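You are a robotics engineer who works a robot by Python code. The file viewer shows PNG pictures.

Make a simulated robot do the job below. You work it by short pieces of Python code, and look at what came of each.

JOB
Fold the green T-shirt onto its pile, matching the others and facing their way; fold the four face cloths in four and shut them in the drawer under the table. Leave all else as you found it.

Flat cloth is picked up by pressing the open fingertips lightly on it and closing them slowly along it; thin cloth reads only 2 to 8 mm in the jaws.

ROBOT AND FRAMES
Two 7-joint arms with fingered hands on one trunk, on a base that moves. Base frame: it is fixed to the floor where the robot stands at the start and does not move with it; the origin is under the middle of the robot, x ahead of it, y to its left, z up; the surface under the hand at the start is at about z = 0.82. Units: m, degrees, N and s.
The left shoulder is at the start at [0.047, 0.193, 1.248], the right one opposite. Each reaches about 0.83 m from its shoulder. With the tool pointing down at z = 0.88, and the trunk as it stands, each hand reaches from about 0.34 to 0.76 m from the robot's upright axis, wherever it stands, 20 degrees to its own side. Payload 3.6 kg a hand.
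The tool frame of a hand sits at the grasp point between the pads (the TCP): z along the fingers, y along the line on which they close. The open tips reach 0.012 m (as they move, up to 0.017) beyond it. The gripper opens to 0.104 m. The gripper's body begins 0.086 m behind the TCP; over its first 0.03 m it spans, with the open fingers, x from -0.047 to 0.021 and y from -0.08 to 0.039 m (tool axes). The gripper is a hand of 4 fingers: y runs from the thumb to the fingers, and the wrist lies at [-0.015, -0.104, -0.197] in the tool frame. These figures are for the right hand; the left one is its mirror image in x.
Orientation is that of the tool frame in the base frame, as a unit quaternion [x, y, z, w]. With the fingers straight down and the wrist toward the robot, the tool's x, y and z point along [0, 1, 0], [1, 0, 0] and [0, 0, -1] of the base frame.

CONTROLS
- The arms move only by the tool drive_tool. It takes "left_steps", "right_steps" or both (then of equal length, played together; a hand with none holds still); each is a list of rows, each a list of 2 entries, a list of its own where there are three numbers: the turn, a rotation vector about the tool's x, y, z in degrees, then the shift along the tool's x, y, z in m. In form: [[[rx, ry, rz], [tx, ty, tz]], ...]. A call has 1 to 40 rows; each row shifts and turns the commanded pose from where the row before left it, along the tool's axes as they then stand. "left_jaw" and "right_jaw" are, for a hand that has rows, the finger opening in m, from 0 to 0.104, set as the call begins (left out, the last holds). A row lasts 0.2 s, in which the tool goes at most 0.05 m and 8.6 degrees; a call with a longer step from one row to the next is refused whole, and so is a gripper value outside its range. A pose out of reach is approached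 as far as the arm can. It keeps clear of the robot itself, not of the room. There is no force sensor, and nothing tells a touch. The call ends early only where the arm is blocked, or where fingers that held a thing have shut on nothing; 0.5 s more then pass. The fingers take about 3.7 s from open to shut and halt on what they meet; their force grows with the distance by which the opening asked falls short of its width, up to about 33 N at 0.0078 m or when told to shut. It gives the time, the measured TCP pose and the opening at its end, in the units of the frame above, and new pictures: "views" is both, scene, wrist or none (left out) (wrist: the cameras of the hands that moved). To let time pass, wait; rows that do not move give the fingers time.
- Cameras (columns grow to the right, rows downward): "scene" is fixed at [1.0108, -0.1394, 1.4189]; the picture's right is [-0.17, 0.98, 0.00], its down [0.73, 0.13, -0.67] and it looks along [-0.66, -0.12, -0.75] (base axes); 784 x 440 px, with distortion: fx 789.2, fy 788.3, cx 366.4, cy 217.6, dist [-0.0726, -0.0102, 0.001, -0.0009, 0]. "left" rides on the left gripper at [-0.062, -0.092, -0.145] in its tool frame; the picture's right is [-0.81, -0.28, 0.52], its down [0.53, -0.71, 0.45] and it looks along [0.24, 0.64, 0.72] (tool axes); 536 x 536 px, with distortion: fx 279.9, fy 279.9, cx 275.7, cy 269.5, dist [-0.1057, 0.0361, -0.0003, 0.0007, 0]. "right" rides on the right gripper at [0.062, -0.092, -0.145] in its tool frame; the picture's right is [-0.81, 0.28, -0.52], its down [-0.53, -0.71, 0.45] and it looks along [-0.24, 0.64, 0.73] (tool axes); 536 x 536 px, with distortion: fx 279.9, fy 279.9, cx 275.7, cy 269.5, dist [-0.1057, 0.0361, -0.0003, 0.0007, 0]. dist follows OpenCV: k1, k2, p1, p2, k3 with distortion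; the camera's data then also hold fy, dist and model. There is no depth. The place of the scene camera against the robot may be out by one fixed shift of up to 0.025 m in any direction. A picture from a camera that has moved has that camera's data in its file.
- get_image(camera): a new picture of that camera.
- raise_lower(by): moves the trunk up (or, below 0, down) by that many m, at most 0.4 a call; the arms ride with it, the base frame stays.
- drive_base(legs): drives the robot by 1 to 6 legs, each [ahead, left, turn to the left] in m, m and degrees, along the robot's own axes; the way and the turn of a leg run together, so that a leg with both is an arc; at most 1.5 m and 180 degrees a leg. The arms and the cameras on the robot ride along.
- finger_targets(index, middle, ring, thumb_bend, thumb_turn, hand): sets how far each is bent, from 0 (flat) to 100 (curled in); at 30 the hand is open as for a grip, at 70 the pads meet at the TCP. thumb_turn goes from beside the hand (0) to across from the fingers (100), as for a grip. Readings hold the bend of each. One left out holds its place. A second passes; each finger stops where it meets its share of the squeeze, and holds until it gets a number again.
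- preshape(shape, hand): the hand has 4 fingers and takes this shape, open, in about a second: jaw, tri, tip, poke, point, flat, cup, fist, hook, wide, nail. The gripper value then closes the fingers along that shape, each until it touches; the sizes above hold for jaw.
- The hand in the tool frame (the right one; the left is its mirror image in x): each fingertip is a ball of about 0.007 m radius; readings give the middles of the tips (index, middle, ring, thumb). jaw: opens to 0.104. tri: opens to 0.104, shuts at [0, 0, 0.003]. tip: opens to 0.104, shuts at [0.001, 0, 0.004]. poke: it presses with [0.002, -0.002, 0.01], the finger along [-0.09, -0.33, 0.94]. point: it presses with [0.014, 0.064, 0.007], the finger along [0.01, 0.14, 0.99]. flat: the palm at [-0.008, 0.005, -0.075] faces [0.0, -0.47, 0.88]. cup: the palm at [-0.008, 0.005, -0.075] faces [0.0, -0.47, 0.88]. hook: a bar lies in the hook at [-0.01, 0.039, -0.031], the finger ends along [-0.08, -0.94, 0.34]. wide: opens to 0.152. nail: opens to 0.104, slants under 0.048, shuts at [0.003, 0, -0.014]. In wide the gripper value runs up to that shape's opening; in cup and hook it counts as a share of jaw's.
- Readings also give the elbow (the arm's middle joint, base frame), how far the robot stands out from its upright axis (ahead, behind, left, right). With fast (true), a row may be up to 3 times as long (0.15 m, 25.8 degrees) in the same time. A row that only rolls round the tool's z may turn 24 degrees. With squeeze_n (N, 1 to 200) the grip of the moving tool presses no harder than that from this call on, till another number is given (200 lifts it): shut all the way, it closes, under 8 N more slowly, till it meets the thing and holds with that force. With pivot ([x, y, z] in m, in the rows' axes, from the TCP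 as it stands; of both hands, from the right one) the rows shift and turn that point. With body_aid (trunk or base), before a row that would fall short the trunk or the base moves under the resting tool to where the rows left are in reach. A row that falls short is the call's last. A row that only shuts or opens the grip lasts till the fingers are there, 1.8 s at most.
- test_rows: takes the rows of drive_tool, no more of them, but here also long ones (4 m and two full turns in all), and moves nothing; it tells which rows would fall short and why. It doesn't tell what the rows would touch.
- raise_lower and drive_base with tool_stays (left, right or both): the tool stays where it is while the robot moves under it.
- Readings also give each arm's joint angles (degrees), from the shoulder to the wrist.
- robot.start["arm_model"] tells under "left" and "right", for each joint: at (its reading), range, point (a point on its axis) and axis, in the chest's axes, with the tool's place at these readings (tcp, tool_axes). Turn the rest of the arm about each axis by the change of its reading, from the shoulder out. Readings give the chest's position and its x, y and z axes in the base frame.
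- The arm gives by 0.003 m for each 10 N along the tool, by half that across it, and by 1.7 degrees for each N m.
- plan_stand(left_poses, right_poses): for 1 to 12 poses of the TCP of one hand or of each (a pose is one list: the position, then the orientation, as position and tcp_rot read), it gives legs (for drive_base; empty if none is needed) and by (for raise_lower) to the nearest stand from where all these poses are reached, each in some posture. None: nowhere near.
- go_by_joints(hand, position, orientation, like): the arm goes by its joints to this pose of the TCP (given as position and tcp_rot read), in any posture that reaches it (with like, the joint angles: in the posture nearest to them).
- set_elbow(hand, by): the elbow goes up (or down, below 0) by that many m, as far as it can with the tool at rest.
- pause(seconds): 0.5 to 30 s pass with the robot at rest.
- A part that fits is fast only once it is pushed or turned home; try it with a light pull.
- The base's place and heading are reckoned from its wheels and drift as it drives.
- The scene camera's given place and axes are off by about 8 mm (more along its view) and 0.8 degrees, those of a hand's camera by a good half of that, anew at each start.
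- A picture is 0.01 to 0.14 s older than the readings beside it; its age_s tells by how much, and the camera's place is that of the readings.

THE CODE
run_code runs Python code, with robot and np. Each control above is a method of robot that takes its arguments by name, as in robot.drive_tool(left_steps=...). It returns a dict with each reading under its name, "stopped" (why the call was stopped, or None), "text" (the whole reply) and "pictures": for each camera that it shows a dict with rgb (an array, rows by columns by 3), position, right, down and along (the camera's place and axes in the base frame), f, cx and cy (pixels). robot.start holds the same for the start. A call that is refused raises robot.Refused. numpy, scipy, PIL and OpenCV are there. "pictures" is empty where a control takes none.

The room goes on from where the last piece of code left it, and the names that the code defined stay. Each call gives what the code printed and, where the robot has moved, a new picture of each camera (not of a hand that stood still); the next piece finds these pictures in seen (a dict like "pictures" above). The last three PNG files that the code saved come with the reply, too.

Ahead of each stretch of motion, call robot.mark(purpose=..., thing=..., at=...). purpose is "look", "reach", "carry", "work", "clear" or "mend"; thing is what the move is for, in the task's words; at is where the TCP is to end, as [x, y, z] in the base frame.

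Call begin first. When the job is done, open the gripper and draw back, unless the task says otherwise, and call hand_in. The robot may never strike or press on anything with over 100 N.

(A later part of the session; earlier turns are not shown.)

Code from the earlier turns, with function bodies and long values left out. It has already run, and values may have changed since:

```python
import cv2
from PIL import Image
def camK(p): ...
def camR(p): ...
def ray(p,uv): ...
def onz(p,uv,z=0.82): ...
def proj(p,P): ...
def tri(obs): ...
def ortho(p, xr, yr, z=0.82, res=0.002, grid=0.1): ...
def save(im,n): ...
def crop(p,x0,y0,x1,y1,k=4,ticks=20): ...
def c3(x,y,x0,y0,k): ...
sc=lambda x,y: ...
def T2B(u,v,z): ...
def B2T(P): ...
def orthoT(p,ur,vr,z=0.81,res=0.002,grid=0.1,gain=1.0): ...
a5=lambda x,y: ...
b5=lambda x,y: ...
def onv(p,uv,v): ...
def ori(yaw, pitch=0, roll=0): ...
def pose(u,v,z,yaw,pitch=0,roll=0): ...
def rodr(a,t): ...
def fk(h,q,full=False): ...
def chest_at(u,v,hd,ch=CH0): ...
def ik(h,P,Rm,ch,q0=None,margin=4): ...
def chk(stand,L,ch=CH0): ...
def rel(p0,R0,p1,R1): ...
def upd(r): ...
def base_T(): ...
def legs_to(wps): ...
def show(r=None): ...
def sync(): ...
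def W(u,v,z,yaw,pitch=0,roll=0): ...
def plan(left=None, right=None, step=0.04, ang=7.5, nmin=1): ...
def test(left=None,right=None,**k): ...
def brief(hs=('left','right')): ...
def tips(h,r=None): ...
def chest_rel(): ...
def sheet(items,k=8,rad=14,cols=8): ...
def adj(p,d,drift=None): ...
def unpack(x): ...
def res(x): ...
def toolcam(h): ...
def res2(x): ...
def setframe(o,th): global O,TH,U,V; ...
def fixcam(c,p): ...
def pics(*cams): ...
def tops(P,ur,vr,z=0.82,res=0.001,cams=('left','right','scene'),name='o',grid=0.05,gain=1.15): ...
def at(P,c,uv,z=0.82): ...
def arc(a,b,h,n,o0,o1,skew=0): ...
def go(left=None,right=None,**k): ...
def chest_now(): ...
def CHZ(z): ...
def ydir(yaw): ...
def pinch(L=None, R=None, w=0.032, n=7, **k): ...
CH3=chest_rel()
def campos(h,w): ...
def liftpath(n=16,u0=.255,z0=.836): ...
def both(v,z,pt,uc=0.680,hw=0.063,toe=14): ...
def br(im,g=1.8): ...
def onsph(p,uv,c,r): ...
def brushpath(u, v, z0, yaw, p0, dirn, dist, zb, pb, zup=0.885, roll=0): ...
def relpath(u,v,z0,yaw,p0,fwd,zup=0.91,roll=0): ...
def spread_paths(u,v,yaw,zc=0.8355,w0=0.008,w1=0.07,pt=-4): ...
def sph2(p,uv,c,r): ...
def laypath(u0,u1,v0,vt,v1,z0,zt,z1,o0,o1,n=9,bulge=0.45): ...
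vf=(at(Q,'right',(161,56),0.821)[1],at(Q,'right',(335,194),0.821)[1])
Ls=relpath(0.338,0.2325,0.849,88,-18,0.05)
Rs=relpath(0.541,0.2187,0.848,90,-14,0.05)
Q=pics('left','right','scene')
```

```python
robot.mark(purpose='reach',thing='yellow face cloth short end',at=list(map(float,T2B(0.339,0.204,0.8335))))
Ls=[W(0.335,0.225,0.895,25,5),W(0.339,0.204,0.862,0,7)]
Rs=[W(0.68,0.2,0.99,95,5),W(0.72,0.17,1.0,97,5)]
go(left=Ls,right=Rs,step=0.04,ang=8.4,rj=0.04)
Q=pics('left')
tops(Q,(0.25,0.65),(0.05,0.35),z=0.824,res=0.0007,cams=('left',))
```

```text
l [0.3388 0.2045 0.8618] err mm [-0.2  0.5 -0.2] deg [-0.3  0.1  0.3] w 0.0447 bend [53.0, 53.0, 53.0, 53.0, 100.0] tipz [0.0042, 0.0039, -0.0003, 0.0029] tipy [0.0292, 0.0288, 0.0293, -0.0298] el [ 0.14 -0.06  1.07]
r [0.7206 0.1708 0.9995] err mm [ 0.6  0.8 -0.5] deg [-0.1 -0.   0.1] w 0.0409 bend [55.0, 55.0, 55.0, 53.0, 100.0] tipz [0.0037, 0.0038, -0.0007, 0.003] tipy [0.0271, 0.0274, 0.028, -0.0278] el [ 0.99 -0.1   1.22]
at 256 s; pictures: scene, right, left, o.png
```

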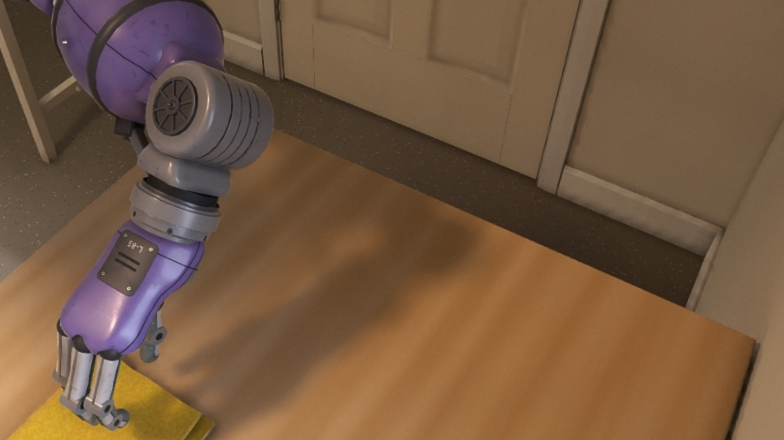

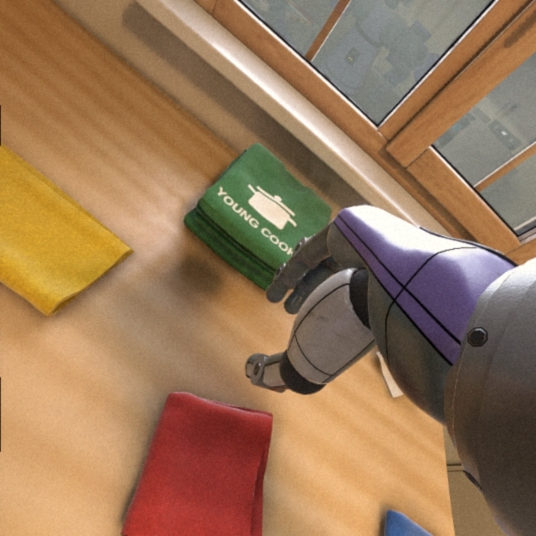

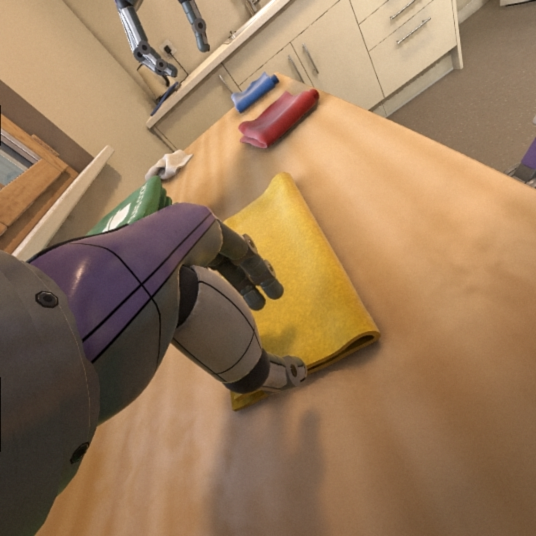

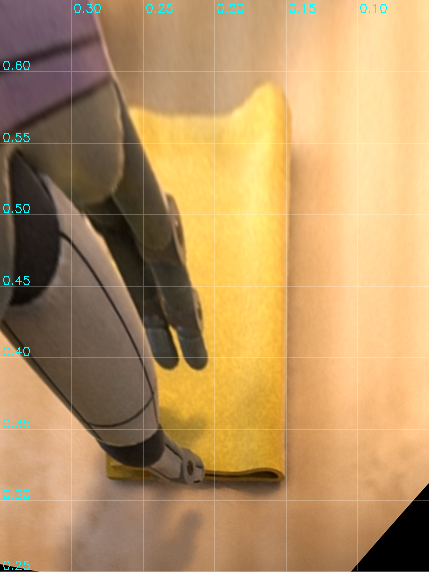

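```python
go(left=[W(0.337,0.205,0.8335,0,7)],step=0.012)
n=9
Ls=[W(0.337+0.018*min(1,(i+1)/7),0.205,0.8335-0.002*min(1,(i+1)/7),0,7+8*min(1,(i+1)/7)) for i in range(n)]
go(left=Ls,lj=0)
Q=pics('left')
save(br(crop(Q['left'],200,250,400,430,k=4),1.4),'z')
```

```text
l [0.3373 0.2056 0.8355] err mm [0.3 0.6 2. ] deg [-0.1  0.2  0.3] w 0.0449 bend [53.0, 53.0, 53.0, 53.0, 100.0] tipz [0.0042, 0.0039, -0.0003, 0.0029] tipy [0.0292, 0.0288, 0.0293, -0.0298] el [ 0.14 -0.06  1.06]
l [0.3549 0.2063 0.8359] err mm [-0.1  1.3  4.4] deg [-0.1  0.4  0.3] w 0.0 bend [69.0, 71.0, 71.0, 67.0, 100.0] tipz [0.0046, 0.0041, 0.0013, 0.0029] tipy [0.0069, 0.0036, 0.0002, -0.0126] el [ 0.15 -0.06  1.05]
at 259 s; pictures: scene, left, z.png
```

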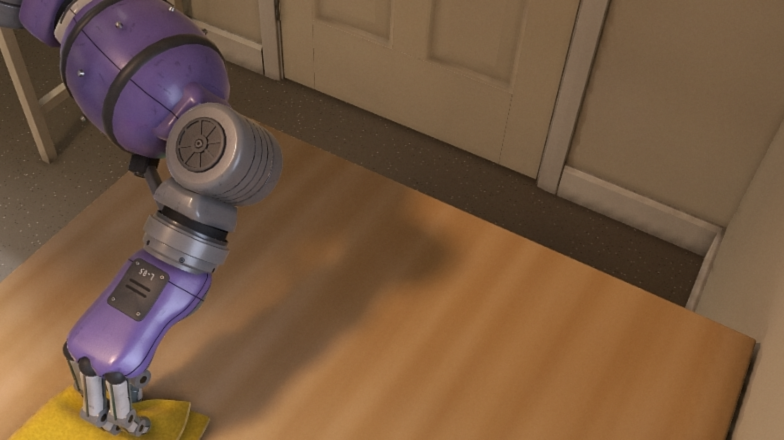

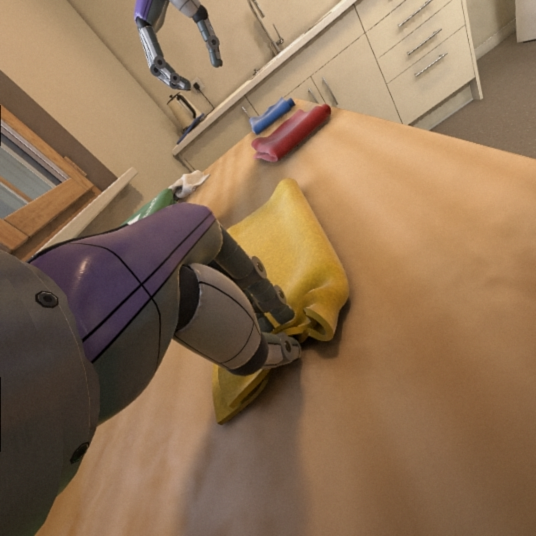

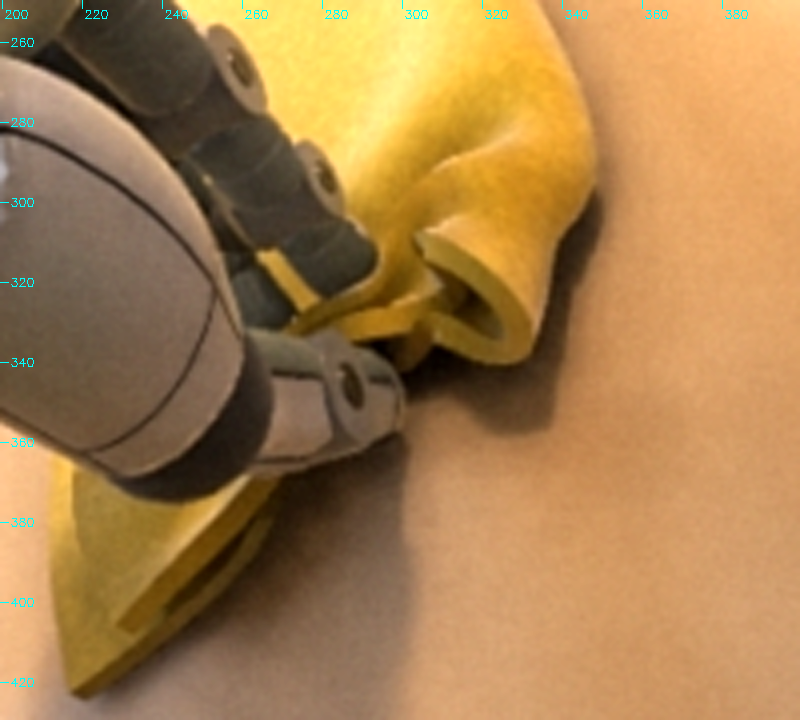

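```python
Q=pics('right')
def cornerscan(p,ur,vr,test,z=0.823,res=0.001):
    us=np.arange(*ur,res);vs=np.arange(*vr,res);G=np.array([[T2B(u,v,z) for v in vs] for u in us])
    return us,vs,G
im=Q['right']['rgb'].astype(int);hsv=cv2.cvtColor(Q['right']['rgb'],cv2.COLOR_RGB2HSV)
m=(hsv[...,0]>17)&(hsv[...,0]<32)&(hsv[...,1]>190);m[:,200:]=False
ys,xs=np.nonzero(m);P=np.array([at(Q,'right',(x,y),0.823) for x,y in zip(xs[::7],ys[::7])])
ue=np.percentile(P[:,0],99);print(ue,np.percentile(P[P[:,0]>0.53,1],[1,99]))
Ls=arc((0.355,0.205,0.834),(min(max(ue,0.56),0.58)-0.042,0.203,0.851),0.064,10,(0,15),(0,-12))
robot.mark(purpose='work',thing='yellow face cloth second fold',at=list(map(float,Ls[-1][0])))
go(left=Ls,step=0.04,ang=8)
Q=pics('left','right')
tops(Q,(0.35,0.68),(0.05,0.35),z=0.826,res=0.0006,cams=('left','right'))
```

```text
0.5636958673112172 [0.1488 0.2612]
l [0.5218 0.2033 0.8508] err mm [ 0.1  0.3 -0.2] deg [-0.2  0.2  0.1] w 0.0 bend [69.0, 71.0, 71.0, 68.0, 100.0] tipz [0.0052, 0.0046, 0.0013, 0.003] tipy [0.0041, 0.0015, 0.0002, -0.0114] el [0.25 0.02 1.08]
at 262 s; pictures: scene, left, o.png
```

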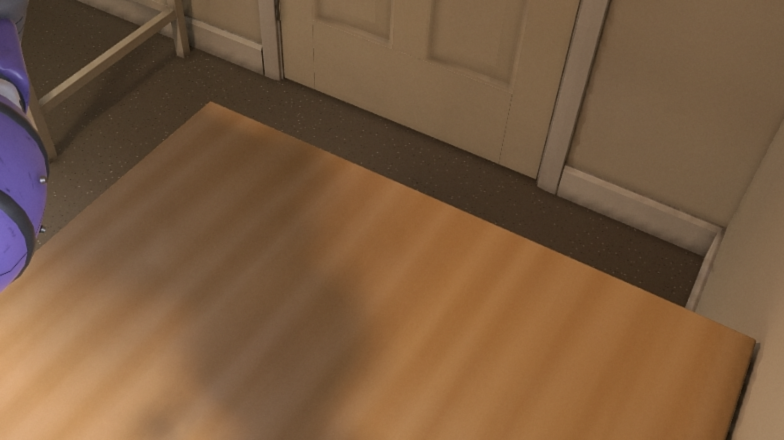

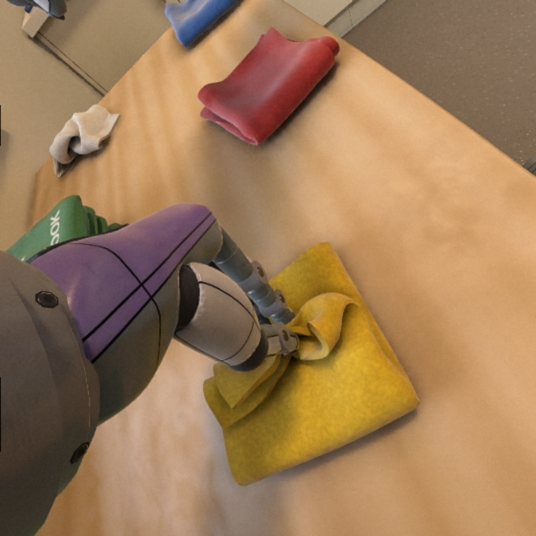

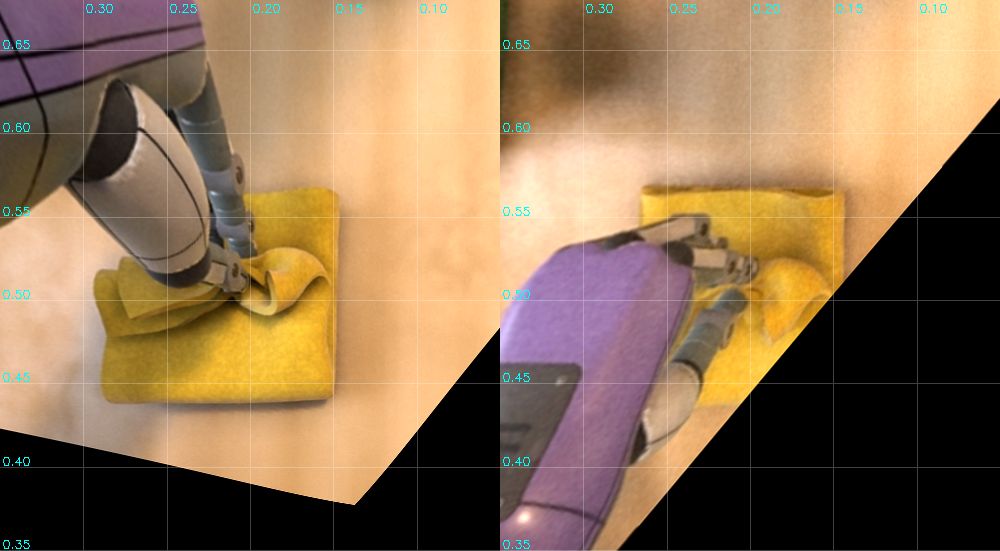

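```python
robot.mark(purpose='clear',thing='yellow face cloth',at=list(map(float,T2B(0.58,0.203,0.92))))
go(left=relpath(0.5218,0.203,0.851,0,-12,0.06,zup=0.92),lj=0.06,step=0.03,ang=8)
Q=pics('left','right')
tops(Q,(0.35,0.68),(0.05,0.35),z=0.828,res=0.0006,cams=('left','right'))
```

```text
l [0.581  0.2029 0.9209] err mm [-0.8 -0.1  0.9] deg [-0.2 -0.1  0.2] w 0.059 bend [47.0, 47.0, 47.0, 48.0, 100.0] tipz [0.0036, 0.0041, -0.0004, 0.0031] tipy [0.0374, 0.0369, 0.038, -0.0382] el [0.26 0.02 1.1 ]
at 266 s; pictures: scene, left, o.png
```

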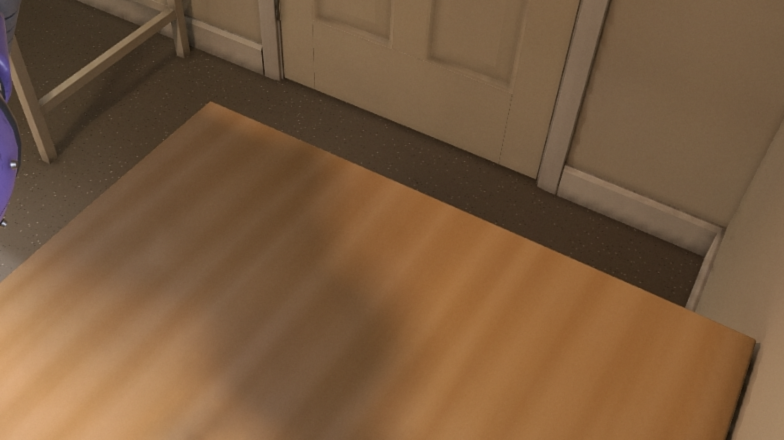

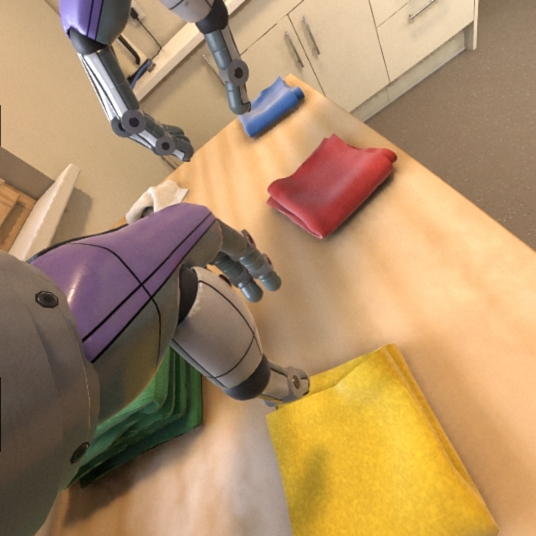

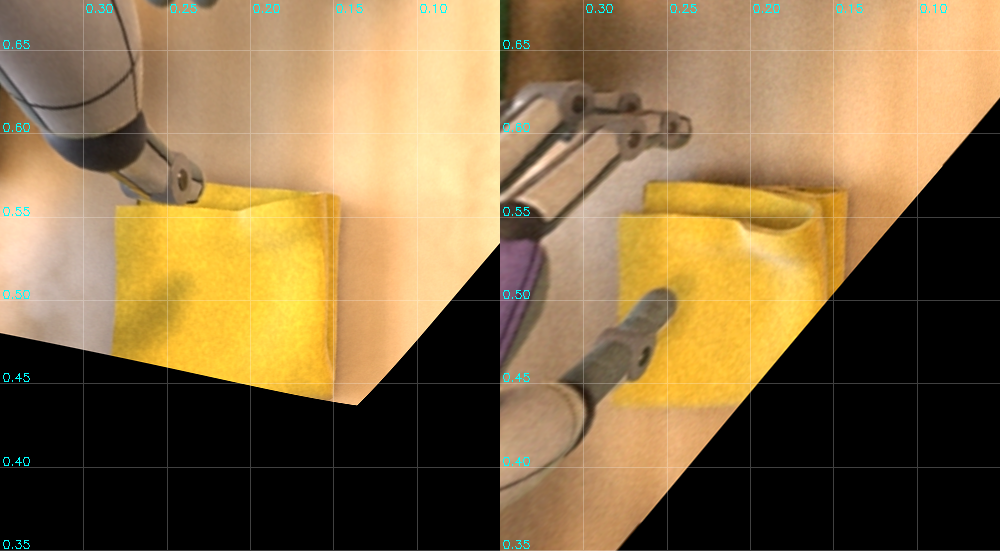

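```python
import os
print(sorted(os.listdir('.'))[:80])
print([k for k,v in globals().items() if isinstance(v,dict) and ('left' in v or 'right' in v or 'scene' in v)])
for st in ((1.03,-0.2,90),(1.0,-0.27,90),(0.95,-0.25,75),(1.0,-0.27,100),(1.1,-0.29,90)):
    print(st);chk(st,[('left',(1.04,0.35,0.832,92,0,0)),('right',(1.145,0.51,0.84,100,0,0)),('right',(1.145,0.51,0.84,100,15,0))],CH3)
print(robot.start['text'][:3000])
```

```text
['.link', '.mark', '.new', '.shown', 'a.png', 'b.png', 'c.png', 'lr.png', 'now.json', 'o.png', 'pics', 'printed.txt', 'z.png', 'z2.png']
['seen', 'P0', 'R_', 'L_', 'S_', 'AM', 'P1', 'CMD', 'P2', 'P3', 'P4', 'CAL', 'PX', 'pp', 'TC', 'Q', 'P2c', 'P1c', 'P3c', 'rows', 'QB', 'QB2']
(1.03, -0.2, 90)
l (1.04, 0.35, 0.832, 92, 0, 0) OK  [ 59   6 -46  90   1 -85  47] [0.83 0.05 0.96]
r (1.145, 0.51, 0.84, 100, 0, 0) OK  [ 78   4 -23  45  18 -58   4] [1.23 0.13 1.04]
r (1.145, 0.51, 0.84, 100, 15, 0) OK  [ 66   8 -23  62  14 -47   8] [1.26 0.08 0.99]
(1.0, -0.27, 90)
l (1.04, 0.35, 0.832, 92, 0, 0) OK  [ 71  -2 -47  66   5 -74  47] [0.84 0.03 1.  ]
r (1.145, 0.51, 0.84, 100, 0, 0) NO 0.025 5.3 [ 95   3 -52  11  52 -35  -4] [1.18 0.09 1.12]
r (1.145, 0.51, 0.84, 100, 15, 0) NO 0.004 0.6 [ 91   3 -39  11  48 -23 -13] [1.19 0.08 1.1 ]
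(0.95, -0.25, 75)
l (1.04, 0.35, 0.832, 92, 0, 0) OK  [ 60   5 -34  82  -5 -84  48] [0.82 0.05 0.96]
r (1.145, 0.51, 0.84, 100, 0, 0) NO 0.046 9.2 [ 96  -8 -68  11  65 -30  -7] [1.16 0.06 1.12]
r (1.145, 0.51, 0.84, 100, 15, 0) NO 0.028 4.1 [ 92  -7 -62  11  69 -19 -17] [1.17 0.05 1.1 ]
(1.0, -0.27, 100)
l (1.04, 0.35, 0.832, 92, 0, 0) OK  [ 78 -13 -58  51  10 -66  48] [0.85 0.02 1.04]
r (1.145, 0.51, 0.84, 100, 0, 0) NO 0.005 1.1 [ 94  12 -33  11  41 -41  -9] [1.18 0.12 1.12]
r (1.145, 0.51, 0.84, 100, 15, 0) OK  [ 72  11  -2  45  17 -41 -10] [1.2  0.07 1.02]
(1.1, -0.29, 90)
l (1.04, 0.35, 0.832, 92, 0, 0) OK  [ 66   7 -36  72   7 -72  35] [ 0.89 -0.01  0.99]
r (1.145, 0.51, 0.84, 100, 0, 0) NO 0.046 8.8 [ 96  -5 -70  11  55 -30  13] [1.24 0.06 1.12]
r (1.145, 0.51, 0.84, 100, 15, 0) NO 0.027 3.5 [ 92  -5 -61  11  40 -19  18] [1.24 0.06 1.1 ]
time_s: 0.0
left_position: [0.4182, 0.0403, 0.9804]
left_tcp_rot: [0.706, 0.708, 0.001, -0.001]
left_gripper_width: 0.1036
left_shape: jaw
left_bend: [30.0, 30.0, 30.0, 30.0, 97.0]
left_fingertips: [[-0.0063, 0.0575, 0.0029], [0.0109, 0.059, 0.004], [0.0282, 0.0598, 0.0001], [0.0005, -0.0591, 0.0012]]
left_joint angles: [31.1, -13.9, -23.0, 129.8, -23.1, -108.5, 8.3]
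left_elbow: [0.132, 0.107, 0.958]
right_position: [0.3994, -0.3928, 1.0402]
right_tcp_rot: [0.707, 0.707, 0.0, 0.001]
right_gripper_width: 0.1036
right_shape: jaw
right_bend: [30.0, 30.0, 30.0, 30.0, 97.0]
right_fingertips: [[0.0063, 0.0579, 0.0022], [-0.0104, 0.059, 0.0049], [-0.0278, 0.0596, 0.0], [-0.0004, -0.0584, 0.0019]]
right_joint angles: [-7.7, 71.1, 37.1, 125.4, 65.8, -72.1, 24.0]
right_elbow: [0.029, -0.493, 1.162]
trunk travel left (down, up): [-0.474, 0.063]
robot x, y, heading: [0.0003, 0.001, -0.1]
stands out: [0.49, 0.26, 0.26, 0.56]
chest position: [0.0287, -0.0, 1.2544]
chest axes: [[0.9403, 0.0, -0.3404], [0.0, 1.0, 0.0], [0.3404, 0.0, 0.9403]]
at 266 s; pictures: none, as the robot has not moved
```

```python
fs=sorted(os.listdir('pics'));print(len(fs),fs[:10],fs[-10:])
for k in ('P0','P1','P2','P3','P4','PX','QB','QB2'):
    D=globals()[k];print(k,{c:np.round(B2T(D[c]['position']),2).tolist() for c in D if isinstance(D[c],dict) and 'position' in D[c]})
```

```text
974 ['000_left.json', '000_left.png', '000_right.json', '000_right.png', '000_scene.json', '000_scene.png', '001_left.json', '001_left.png', '001_right.json', '001_right.png'] ['442_left.json', '442_left.png', '443_right.json', '443_right.png', '444_left.json', '444_left.png', '444_right.json', '444_right.png', '444_scene.json', '444_scene.png']
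P0 {'scene': [0.55, 0.54, 1.42], 'right': [-0.04, 0.11, 1.19], 'left': [-0.13, 0.4, 1.13]}
P1 {'left': [0.34, -0.2, 1.13], 'right': [0.65, -0.22, 1.19], 'scene': [0.55, 0.54, 1.42]}
P2 {'left': [0.36, 0.04, 1.13], 'right': [0.67, 0.02, 1.19], 'scene': [0.55, 0.54, 1.42]}
P3 {'left': [0.2, -0.03, 0.99], 'right': [0.45, 0.08, 0.99], 'scene': [0.55, 0.54, 1.42]}
P4 {'left': [0.2, -0.03, 0.98], 'right': [0.45, 0.08, 0.98], 'scene': [0.55, 0.54, 1.42]}
PX {'scene': [0.55, 0.54, 1.42], 'right': [-0.04, 0.11, 1.19], 'left': [-0.13, 0.4, 1.13]}
QB {'left': [0.98, 0.04, 1.1], 'right': [1.08, 0.04, 1.1], 'scene': [0.52, 0.53, 1.41]}
QB2 {'left': [0.99, 0.16, 0.98], 'right': [1.07, 0.16, 0.98], 'scene': [0.52, 0.53, 1.41]}
at 266 s; pictures: none, as the robot has not moved
```

```python
import json
def loadpic(n):
    j=json.load(open('pics/'+n+'.json'));j['rgb']=np.array(Image.open('pics/'+n+'.png').convert('RGB'));return j
j=loadpic('444_left');print([k for k in j])
C=[]
tg=T2B(1.13,0.05,0.3)
for f in fs:
    if f.endswith('.json') and 'scene' not in f:
        j=json.load(open('pics/'+f));d=tg-np.array(j['position']);z=d@np.array(j['along'])
        x=d@np.array(j['right'])/z;y=d@np.array(j['down'])/z
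        c=B2T(j['position'])
        if z>0 and abs(x)<1 and abs(y)<1 and c[1]<0.0: C.append((round(c[1],2),f[:-5],np.round(c,2).tolist(),round(275+280*x),round(270+280*y)))
C.sort();print(len(C));print(*C[:40],sep='\n')
```

```text
['position', 'right', 'down', 'along', 'f', 'cx', 'cy', 'fy', 'dist', 'model', 'age_s', 'rgb']
23
(np.float64(-0.22), '019_right', [0.65, -0.22, 1.19], 276, 411)
(np.float64(-0.22), '021_right', [0.65, -0.22, 1.19], 276, 411)
(np.float64(-0.22), '023_right', [0.65, -0.22, 1.19], 276, 411)
(np.float64(-0.06), '252_right', [0.77, -0.06, 1.04], 262, 429)
(np.float64(-0.06), '254_right', [0.77, -0.06, 1.04], 261, 429)
(np.float64(-0.04), '257_right', [0.75, -0.04, 0.98], 265, 486)
(np.float64(-0.04), '297_right', [1.06, -0.04, 0.97], 93, 496)
(np.float64(-0.04), '299_right', [1.06, -0.04, 0.97], 93, 496)
(np.float64(-0.04), '409_right', [0.48, -0.04, 1.03], 340, 503)
(np.float64(-0.04), '410_right', [0.48, -0.04, 1.03], 340, 503)
(np.float64(-0.03), '414_right', [0.48, -0.03, 0.98], 354, 513)
(np.float64(-0.03), '415_right', [0.48, -0.03, 0.98], 354, 513)
(np.float64(-0.03), '417_right', [0.48, -0.03, 0.98], 354, 513)
(np.float64(-0.02), '267_left', [0.58, -0.02, 0.98], 367, 227)
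(np.float64(-0.02), '270_left', [0.58, -0.02, 0.98], 367, 227)
(np.float64(-0.02), '301_left', [0.97, -0.02, 1.04], 519, 374)
(np.float64(-0.02), '302_right', [1.06, -0.02, 1.05], 131, 421)
(np.float64(-0.02), '304_left', [0.97, -0.02, 1.04], 519, 374)
(np.float64(-0.02), '304_right', [1.06, -0.02, 1.05], 131, 421)
(np.float64(-0.02), '305_left', [0.97, -0.02, 1.04], 519, 374)
(np.float64(-0.02), '306_right', [1.06, -0.02, 1.05], 131, 421)
(np.float64(-0.01), '404_right', [0.45, -0.01, 0.99], 378, 416)
(np.float64(-0.01), '406_right', [0.45, -0.01, 0.99], 378, 416)
at 266 s; pictures: none, as the robot has not moved
```

```python
ns=['019_right','252_right','267_left','297_right','301_left','414_right']
ims=[br(loadpic(n)['rgb'],1.5) for n in ns]
save(np.vstack([np.hstack(ims[:3]),np.hstack(ims[3:])]),'a')
```

```text
at 266 s; pictures: a.png
```

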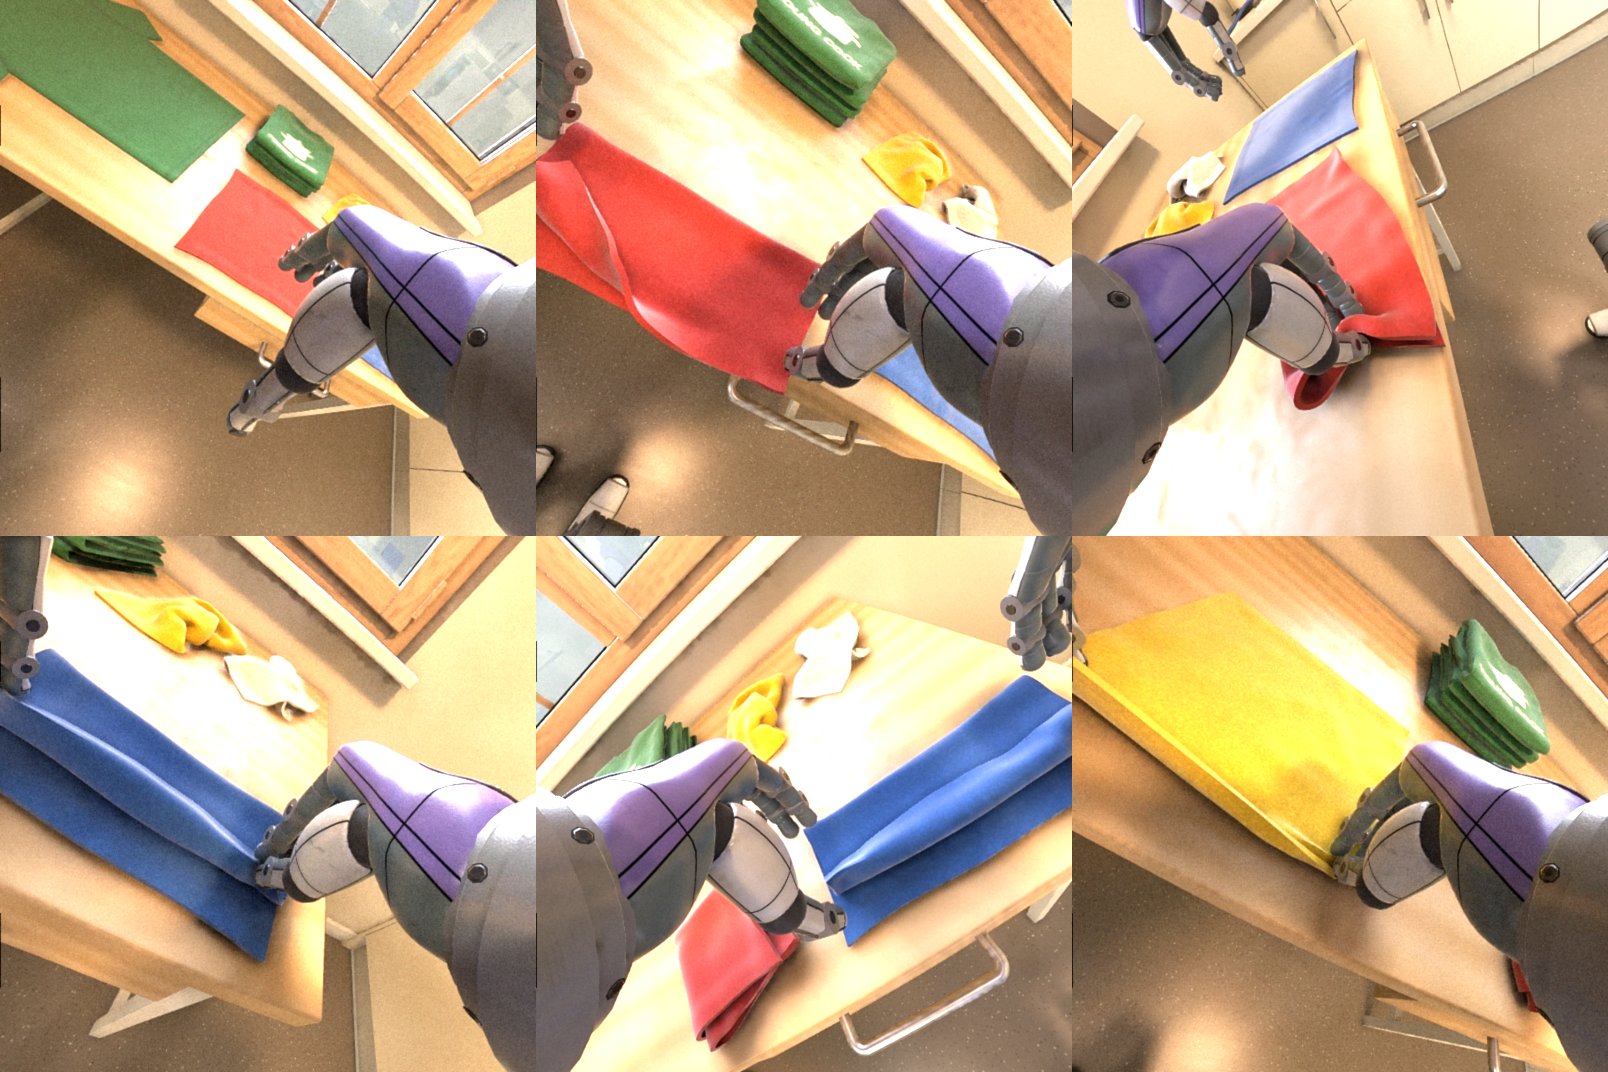

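```python
A={n:fixcam(n.split('_')[1],loadpic(n)) for n in ns}
print('trestle',at(A,'297_right',(92,499),0.0),at(A,'414_right',(1365-1072,1025-536),0.0),at(A,'267_left',(1458-1072,268),0))
print('toe',at(A,'252_right',(84,478),0.03),at(A,'252_right',(12,450),0.03),at(A,'267_left',(1587-1072,322),0.03))
for nm,o in (('hL',[('252_right',(733-536,395)),('301_left',(861-536,1049-536)),('267_left',(1442-1072,192))]),('hR',[('252_right',(845-536,450)),('301_left',(1004-536,974-536)),('267_left',(1420-1072,125))])):
    X,e=tri([(A[n],uv) for n,uv in o]);print(nm,B2T(X),e)
print('white corners now', at(Q,'left',(186,190),0.825))
```

```text
trestle [1.1504 0.0398 0.    ] [1.1549 0.0458 0.    ] [1.1485 0.0531 0.    ]
toe [ 0.8229 -0.2451  0.03  ] [ 0.6344 -0.2476  0.03  ] [ 0.8326 -0.2443  0.03  ]
hL [ 0.8307 -0.0179  0.7323] [0.0066, 0.0039, 0.0052]
hR [ 0.9803 -0.0191  0.7326] [0.005, 0.0029, 0.0037]
white corners now [1.0298 0.3423 0.825 ]
at 266 s; pictures: none, as the robot has not moved
```

```python
robot.mark(purpose='reach',thing='white face cloth',at=list(map(float,T2B(0.98,0.26,1.0))))
go(left=[W(0.54,0.19,0.98,35,3),W(0.47,0.16,1.0,90,5)],lj=0.03,step=0.04,ang=8.5,quiet=True)
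r=upd(robot.drive_base(legs=legs_to([(1.02,-0.215,90)])));sync();show()
Q=pics('left','right')
save(np.hstack([br(Q['left']['rgb'],1.1),br(Q['right']['rgb'],1.1)]),'lr')
tops(Q,(0.9,1.25),(0.25,0.65),z=0.825,res=0.0005,cams=('left','right'),gain=1.0)
```

```text
stopped: None t 273.9 base [ 1.007 -0.219 90.019] out [0.55, 0.26, 0.42, 0.53] trunk [-0.436, 0.1] chest [ 1.0129 -0.1727  1.2137] pitch 24.8
  left [0.954  0.2634 1.0008] w 0.029 q [91.1, 34.7, -68.1, 127.2, 35.7, -100.8, 75.5] el [0.664 0.098 1.106]
  right [1.2053 0.2737 0.9994] w 0.0409 q [120.1, 65.7, -100.0, 129.2, 49.9, -64.3, 67.7] el [1.478 0.001 1.214]
at 274 s; pictures: scene, right, left, lr.png, o.png
```

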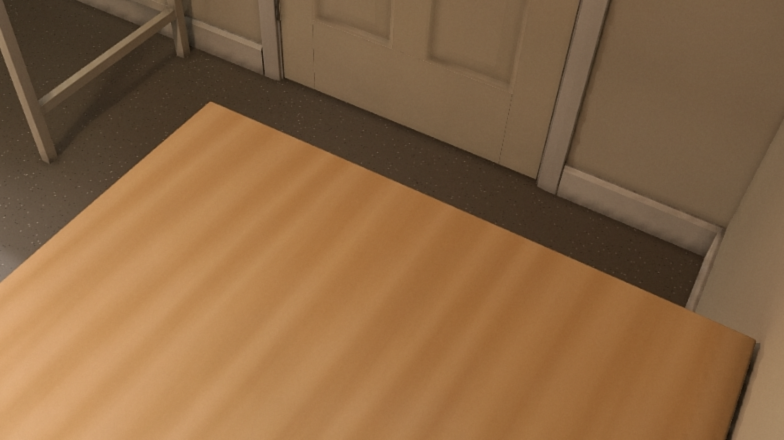

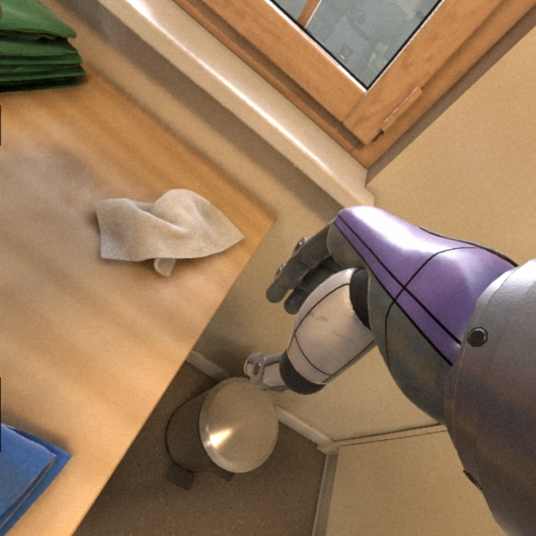

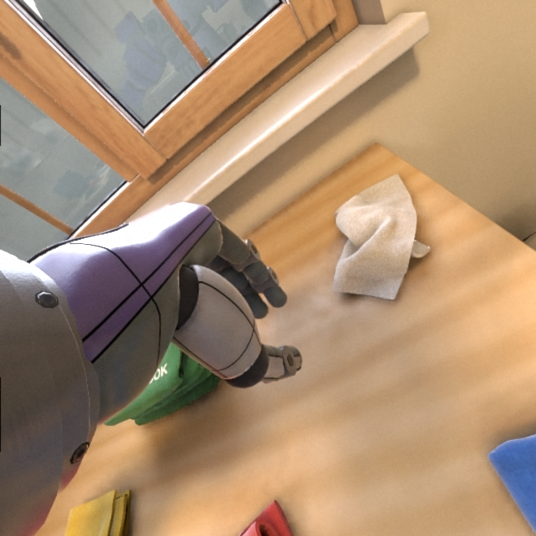

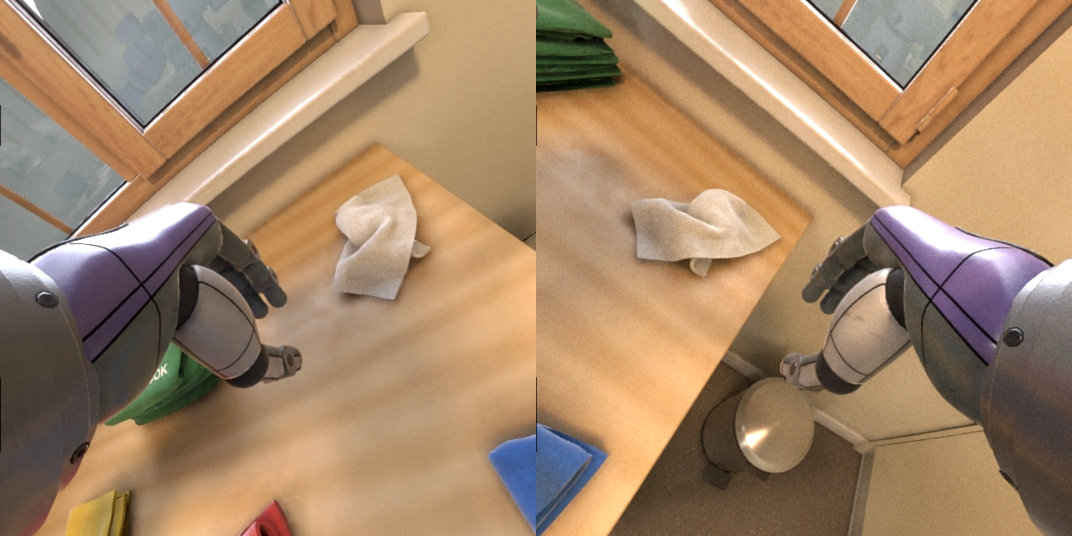

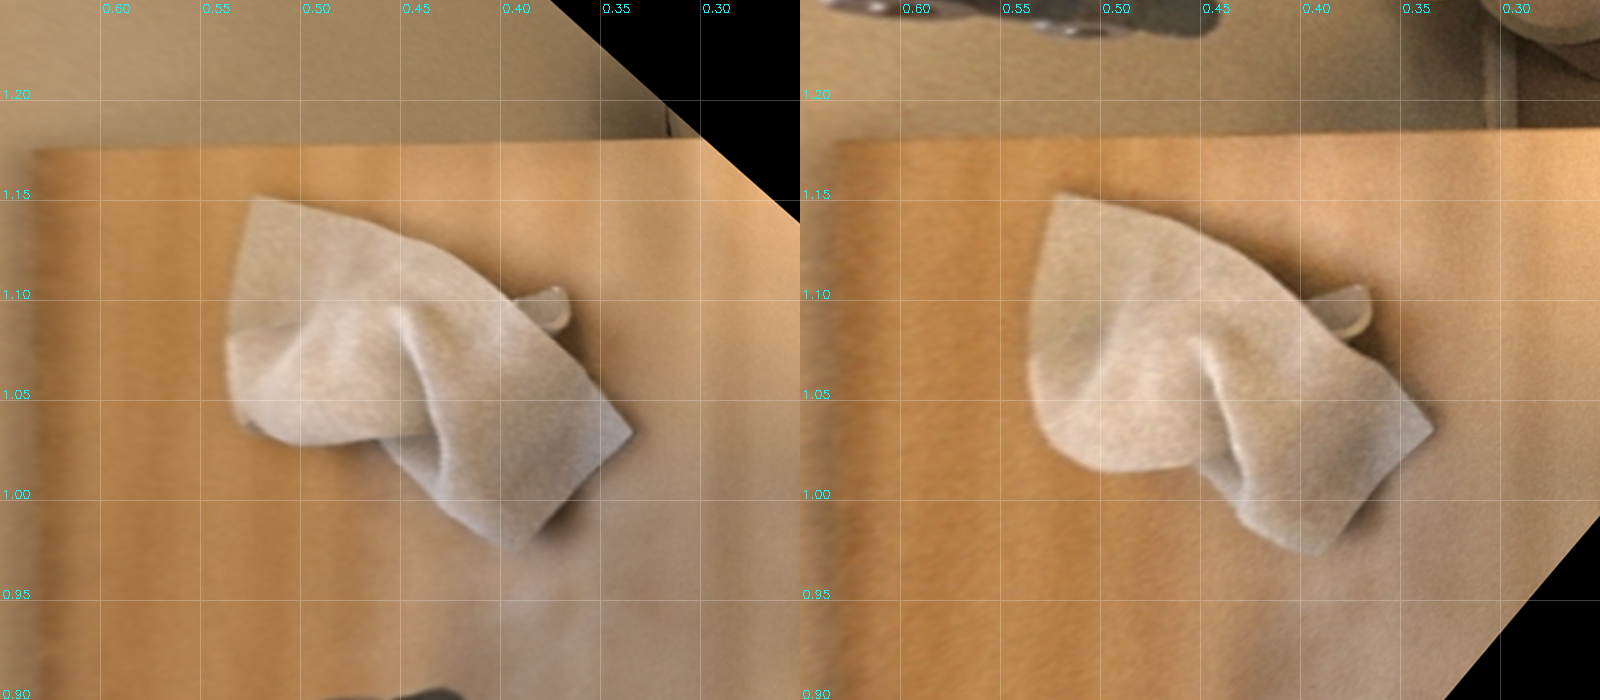

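```python
for nm,a,b in (('W1',(395,299),(101,257)),('W2',(399,175),(244,238))):
    X,e=tri([(Q['left'],a),(Q['right'],b)]);print(nm,B2T(X),e)
for yl,yr in ((120,135),(128,150),(135,160)):
    test(left=[W(1.04,0.355,0.88,yl),W(1.04,0.36,0.832,yl)],right=[W(1.135,0.5,0.885,yr),W(1.132,0.504,0.832,yr)],step=0.04,ang=8)
chk((1.007,-0.219,90),[('right',(1.132,0.504,0.832,y,p,r)) for y,p,r in ((135,0,0),(150,0,0),(150,5,-8),(160,0,-10))],CH3)
```

```text
W1 [1.0356 0.3332 0.8249] [0.0002, 0.0002]
W2 [1.1546 0.5224 0.8209] [0.0005, 0.0005]
9 rows: right hand would fall short: row 8, 9 (row 8: the arm is stretched; short by 0.026 m and 0.0 degrees; the last pose is in reach with the trunk moved by -0.05 m; with body_aid the robot looks for a place from which the rows are in reach)
left fingertips at the last pose, as now bent (base frame): [[1.403, -0.47, 0.828], [1.386, -0.473, 0.828], [1.369, -0.474, 0.832], [1.404, -0.516, 0.829]]
right fingertips at the last pose, as now bent (base frame): [[1.524, -0.371, 0.828], [1.539, -0.364, 0.828], [1.553, -0.357, 0.832], [1.551, -0.419, 0.829]]
9 rows: right hand would fall short: row 7, 8, 9 (row 7: the arm is stretched; short by 0.019 m and 4.0 degrees; the last pose is in reach with the trunk moved by -0.1 m; with body_aid the robot looks for a place from which the rows are in reach)
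left fingertips at the last pose, as now bent (base frame): [[1.4, -0.47, 0.828], [1.384, -0.475, 0.828], [1.367, -0.479, 0.832], [1.407, -0.515, 0.829]]
right fingertips at the last pose, as now bent (base frame): [[1.518, -0.376, 0.828], [1.532, -0.365, 0.828], [1.543, -0.354, 0.832], [1.557, -0.415, 0.829]]
10 rows: right hand would fall short: row 8, 9, 10 (row 8: the arm is stretched; short by 0.031 m and 7.0 degrees; the last pose is in reach with the trunk moved by -0.2 m; with body_aid the robot looks for a place from which the rows are in reach)
left fingertips at the last pose, as now bent (base frame): [[1.397, -0.47, 0.828], [1.382, -0.477, 0.828], [1.366, -0.483, 0.832], [1.409, -0.514, 0.829]]
right fingertips at the last pose, as now bent (base frame): [[1.516, -0.379, 0.828], [1.527, -0.367, 0.828], [1.537, -0.354, 0.832], [1.561, -0.412, 0.829]]
r (1.132, 0.504, 0.832, 135, 0, 0) NO 0.012 3.2 [ 94   5 -41  11  71 -49 -56] [1.21 0.14 1.11]
r (1.132, 0.504, 0.832, 150, 0, 0) NO 0.024 6.5 [ 93   3 -16  11  52 -57 -73] [1.21 0.14 1.12]
r (1.132, 0.504, 0.832, 150, 5, -8) NO 0.010 2.6 [ 92   4 -16  11  56 -53 -80] [1.21 0.14 1.11]
r (1.132, 0.504, 0.832, 160, 0, -10) NO 0.017 4.5 [ 93   3 -18  11  55 -56 -87] [1.21 0.14 1.11]
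at 274 s; pictures: scene
```

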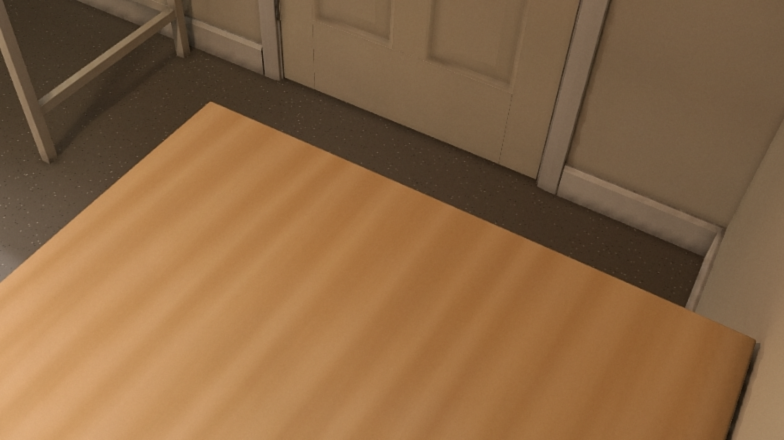

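```python
for st in ((1.007,-0.219,105),(1.02,-0.21,108),(1.04,-0.2,110)):
    print(st);chk(st,[('right',(1.132,0.504,0.832,150,0,0)),('right',(1.132,0.504,0.832,150,4,-4)),('left',(1.04,0.36,0.832,128,0,0)),('left',(0.87,0.43,0.848,90,-12,0)),('right',(1.07,0.43,0.848,90,-12,0)),('left',(0.87,0.25,0.848,90,12,0)),('right',(1.07,0.25,0.848,90,12,0)),('left',(0.87,0.27,0.835,0,10,0))],CH3)
```

```text
(1.007, -0.219, 105)
r (1.132, 0.504, 0.832, 150, 0, 0) OK  [ 91  19  -2  11  46 -65 -76] [1.21 0.19 1.11]
r (1.132, 0.504, 0.832, 150, 4, -4) OK  [ 78  18   8  36  42 -71 -72] [1.21 0.16 1.05]
l (1.04, 0.36, 0.832, 128, 0, 0) NO 0.007 2.3 [ 90 -19 -90  49  30 -82  98] [0.86 0.07 1.09]
l (0.87, 0.43, 0.848, 90, -12, 0) OK  [ 90 -12 -37  24  23 -63  12] [0.81 0.08 1.1 ]
r (1.07, 0.43, 0.848, 90, -12, 0) OK  [ 63  14 -13  76  10 -88  23] [1.19 0.11 0.98]
l (0.87, 0.25, 0.848, 90, 12, 0) OK  [ 33   4 -29 115  -5 -73  16] [ 0.78 -0.15  0.9 ]
r (1.07, 0.25, 0.848, 90, 12, 0) OK  [ 16   7 -11 131 -17 -78  26] [ 1.21 -0.12  0.89]
l (0.87, 0.27, 0.835, 0, 10, 0) OK  [  63    0  -12   65   56 -101  -84] [ 0.76 -0.    0.98]
(1.02, -0.21, 108)
r (1.132, 0.504, 0.832, 150, 0, 0) OK  [ 77  20   8  38  39 -76 -66] [1.21 0.18 1.05]
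r (1.132, 0.504, 0.832, 150, 4, -4) OK  [ 70  21   7  48  44 -73 -66] [1.23 0.16 1.02]
l (1.04, 0.36, 0.832, 128, 0, 0) NO 0.008 2.4 [ 89 -19 -90  52  28 -83  97] [0.86 0.07 1.08]
l (0.87, 0.43, 0.848, 90, -12, 0) OK  [ 90 -15 -35  23  22 -63  10] [0.82 0.08 1.1 ]
r (1.07, 0.43, 0.848, 90, -12, 0) OK  [ 60  15 -10  81   9 -91  24] [1.2  0.12 0.97]
l (0.87, 0.25, 0.848, 90, 12, 0) OK  [ 34   5 -30 115  -3 -73  15] [ 0.78 -0.15  0.9 ]
r (1.07, 0.25, 0.848, 90, 12, 0) OK  [ 15  14 -15 133 -18 -81  36] [ 1.26 -0.09  0.9 ]
l (0.87, 0.27, 0.835, 0, 10, 0) OK  [  64    1  -16   64   59 -100  -84] [ 0.76 -0.    0.98]
(1.04, -0.2, 110)
r (1.132, 0.504, 0.832, 150, 0, 0) OK  [ 70  21   6  49  42 -78 -60] [1.23 0.18 1.02]
r (1.132, 0.504, 0.832, 150, 4, -4) OK  [ 65  23   5  57  46 -74 -60] [1.25 0.16 1.  ]
l (1.04, 0.36, 0.832, 128, 0, 0) NO 0.003 0.9 [ 89 -19 -90  53  28 -84  96] [0.87 0.08 1.08]
l (0.87, 0.43, 0.848, 90, -12, 0) OK  [ 90 -10 -49  29  35 -63  13] [0.82 0.08 1.1 ]
r (1.07, 0.43, 0.848, 90, -12, 0) OK  [ 58  14  -8  85   6 -93  25] [1.2  0.12 0.96]
l (0.87, 0.25, 0.848, 90, 12, 0) OK  [ 32   5 -28 116   0 -72  11] [ 0.8  -0.15  0.9 ]
r (1.07, 0.25, 0.848, 90, 12, 0) OK  [ 14  12 -17 134 -23 -82  37] [ 1.26 -0.09  0.9 ]
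l (0.87, 0.27, 0.835, 0, 10, 0) OK  [  64   -1  -13   63   56 -103  -86] [0.77 0.   0.98]
at 274 s; pictures: none, as the robot has not moved
```

```python
st=(1.03,-0.198,102)
chk(st,[('right',(1.132,0.504,0.832,146,0,0)),('left',(1.04,0.36,0.832,118,0,0))],CH3)
robot.mark(purpose='reach',thing='white face cloth corners',at=list(map(float,T2B(1.132,0.504,0.88))))
r=upd(robot.drive_base(legs=legs_to([st])));sync();show()
Ls=[W(1.02,0.33,0.93,108),W(1.04,0.355,0.882,118)];Rs=[W(1.14,0.45,0.95,130),W(1.135,0.5,0.882,146)]
test(left=Ls+[W(1.04,0.36,0.832,118)],right=Rs+[W(1.132,0.504,0.832,146)],step=0.04,ang=8)
```

```text
r (1.132, 0.504, 0.832, 146, 0, 0) OK  [ 78  13   4  39  36 -73 -60] [1.22 0.17 1.04]
l (1.04, 0.36, 0.832, 118, 0, 0) OK  [ 63 -17 -48  67 -16 -88  64] [0.9  0.04 0.99]
stopped: None t 275.3 base [  1.04   -0.195 102.219] out [0.55, 0.26, 0.42, 0.53] trunk [-0.436, 0.1] chest [ 1.0271 -0.1521  1.2137] pitch 24.8
  left [0.8781 0.2619 1.0006] w 0.029 q [91.1, 34.7, -68.1, 127.2, 35.7, -100.8, 75.5] el [0.629 0.039 1.106]
  right [1.1217 0.3246 0.9995] w 0.0409 q [120.1, 65.7, -100.0, 129.2, 49.9, -64.3, 67.7] el [1.445 0.114 1.215]
10 rows: every row is in reach
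left fingertips at the last pose, as now bent (base frame): [[1.404, -0.47, 0.828], [1.388, -0.472, 0.828], [1.371, -0.473, 0.832], [1.403, -0.516, 0.829]]
right fingertips at the last pose, as now bent (base frame): [[1.519, -0.374, 0.828], [1.533, -0.364, 0.828], [1.546, -0.355, 0.832], [1.555, -0.416, 0.829]]
at 275 s; pictures: scene, right, left
```

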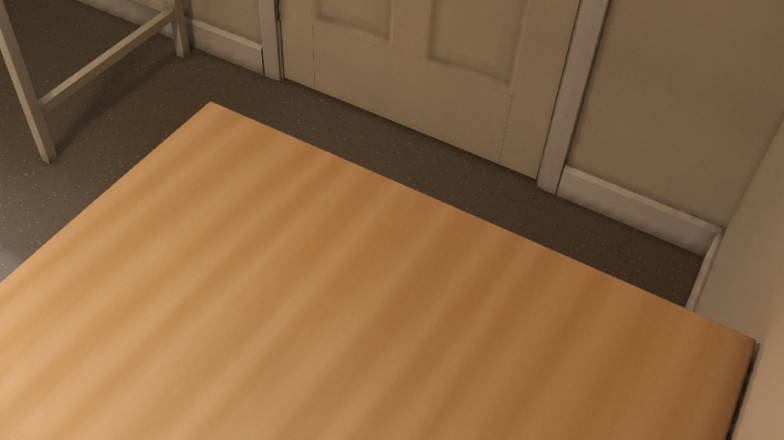

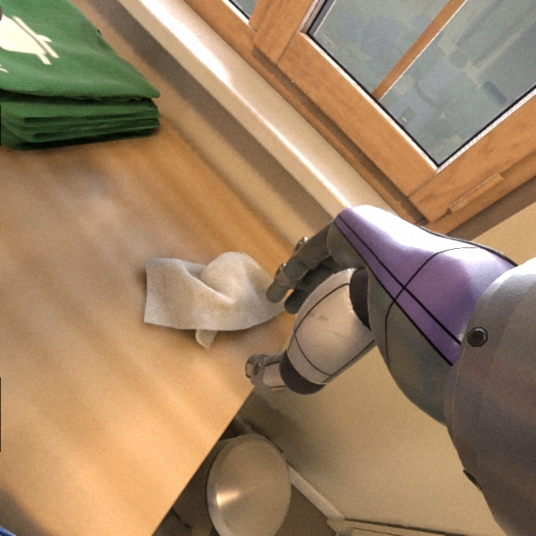

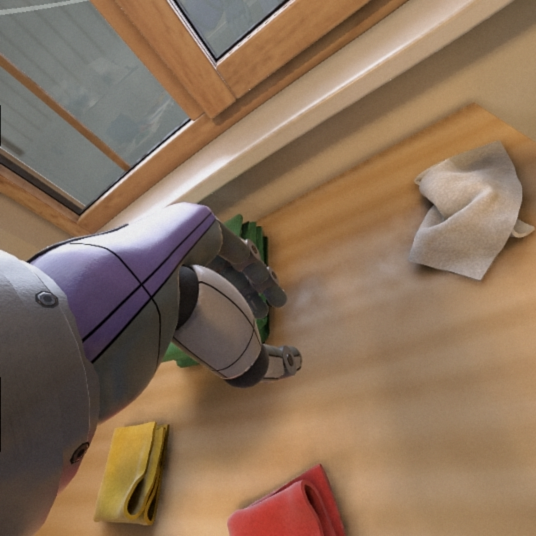

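```python
go(left=Ls,right=Rs,lj=0.024,rj=0.026,step=0.04,ang=8)
Q=pics('left','right')
tops(Q,(0.93,1.22),(0.28,0.6),z=0.823,res=0.0004,cams=('left','right'),gain=1.1,grid=0.02)
save(np.hstack([br(crop(Q['left'],220,100,536,440,k=2),1.3),br(crop(Q['right'],0,120,340,460,k=2),1.3)]),'z')
```

```text
l [1.0395 0.3547 0.8818] err mm [-0.5 -0.3 -0.2] deg [-0.1  0.2  0.2] w 0.0255 bend [61.0, 61.0, 60.0, 60.0, 100.0] tipz [0.0046, 0.0042, -0.0003, 0.0029] tipy [0.0185, 0.019, 0.0204, -0.0195] el [0.82 0.11 1.08]
r [1.1343 0.5    0.8819] err mm [-0.7  0.  -0.1] deg [-0.2  0.2 -0.3] w 0.026 bend [60.0, 60.0, 60.0, 60.0, 100.0] tipz [0.004, 0.0041, 0.0001, 0.0031] tipy [0.0202, 0.0203, 0.0211, -0.021] el [1.33 0.19 1.15]
at 277 s; pictures: scene, right, left, o.png, z.png
```

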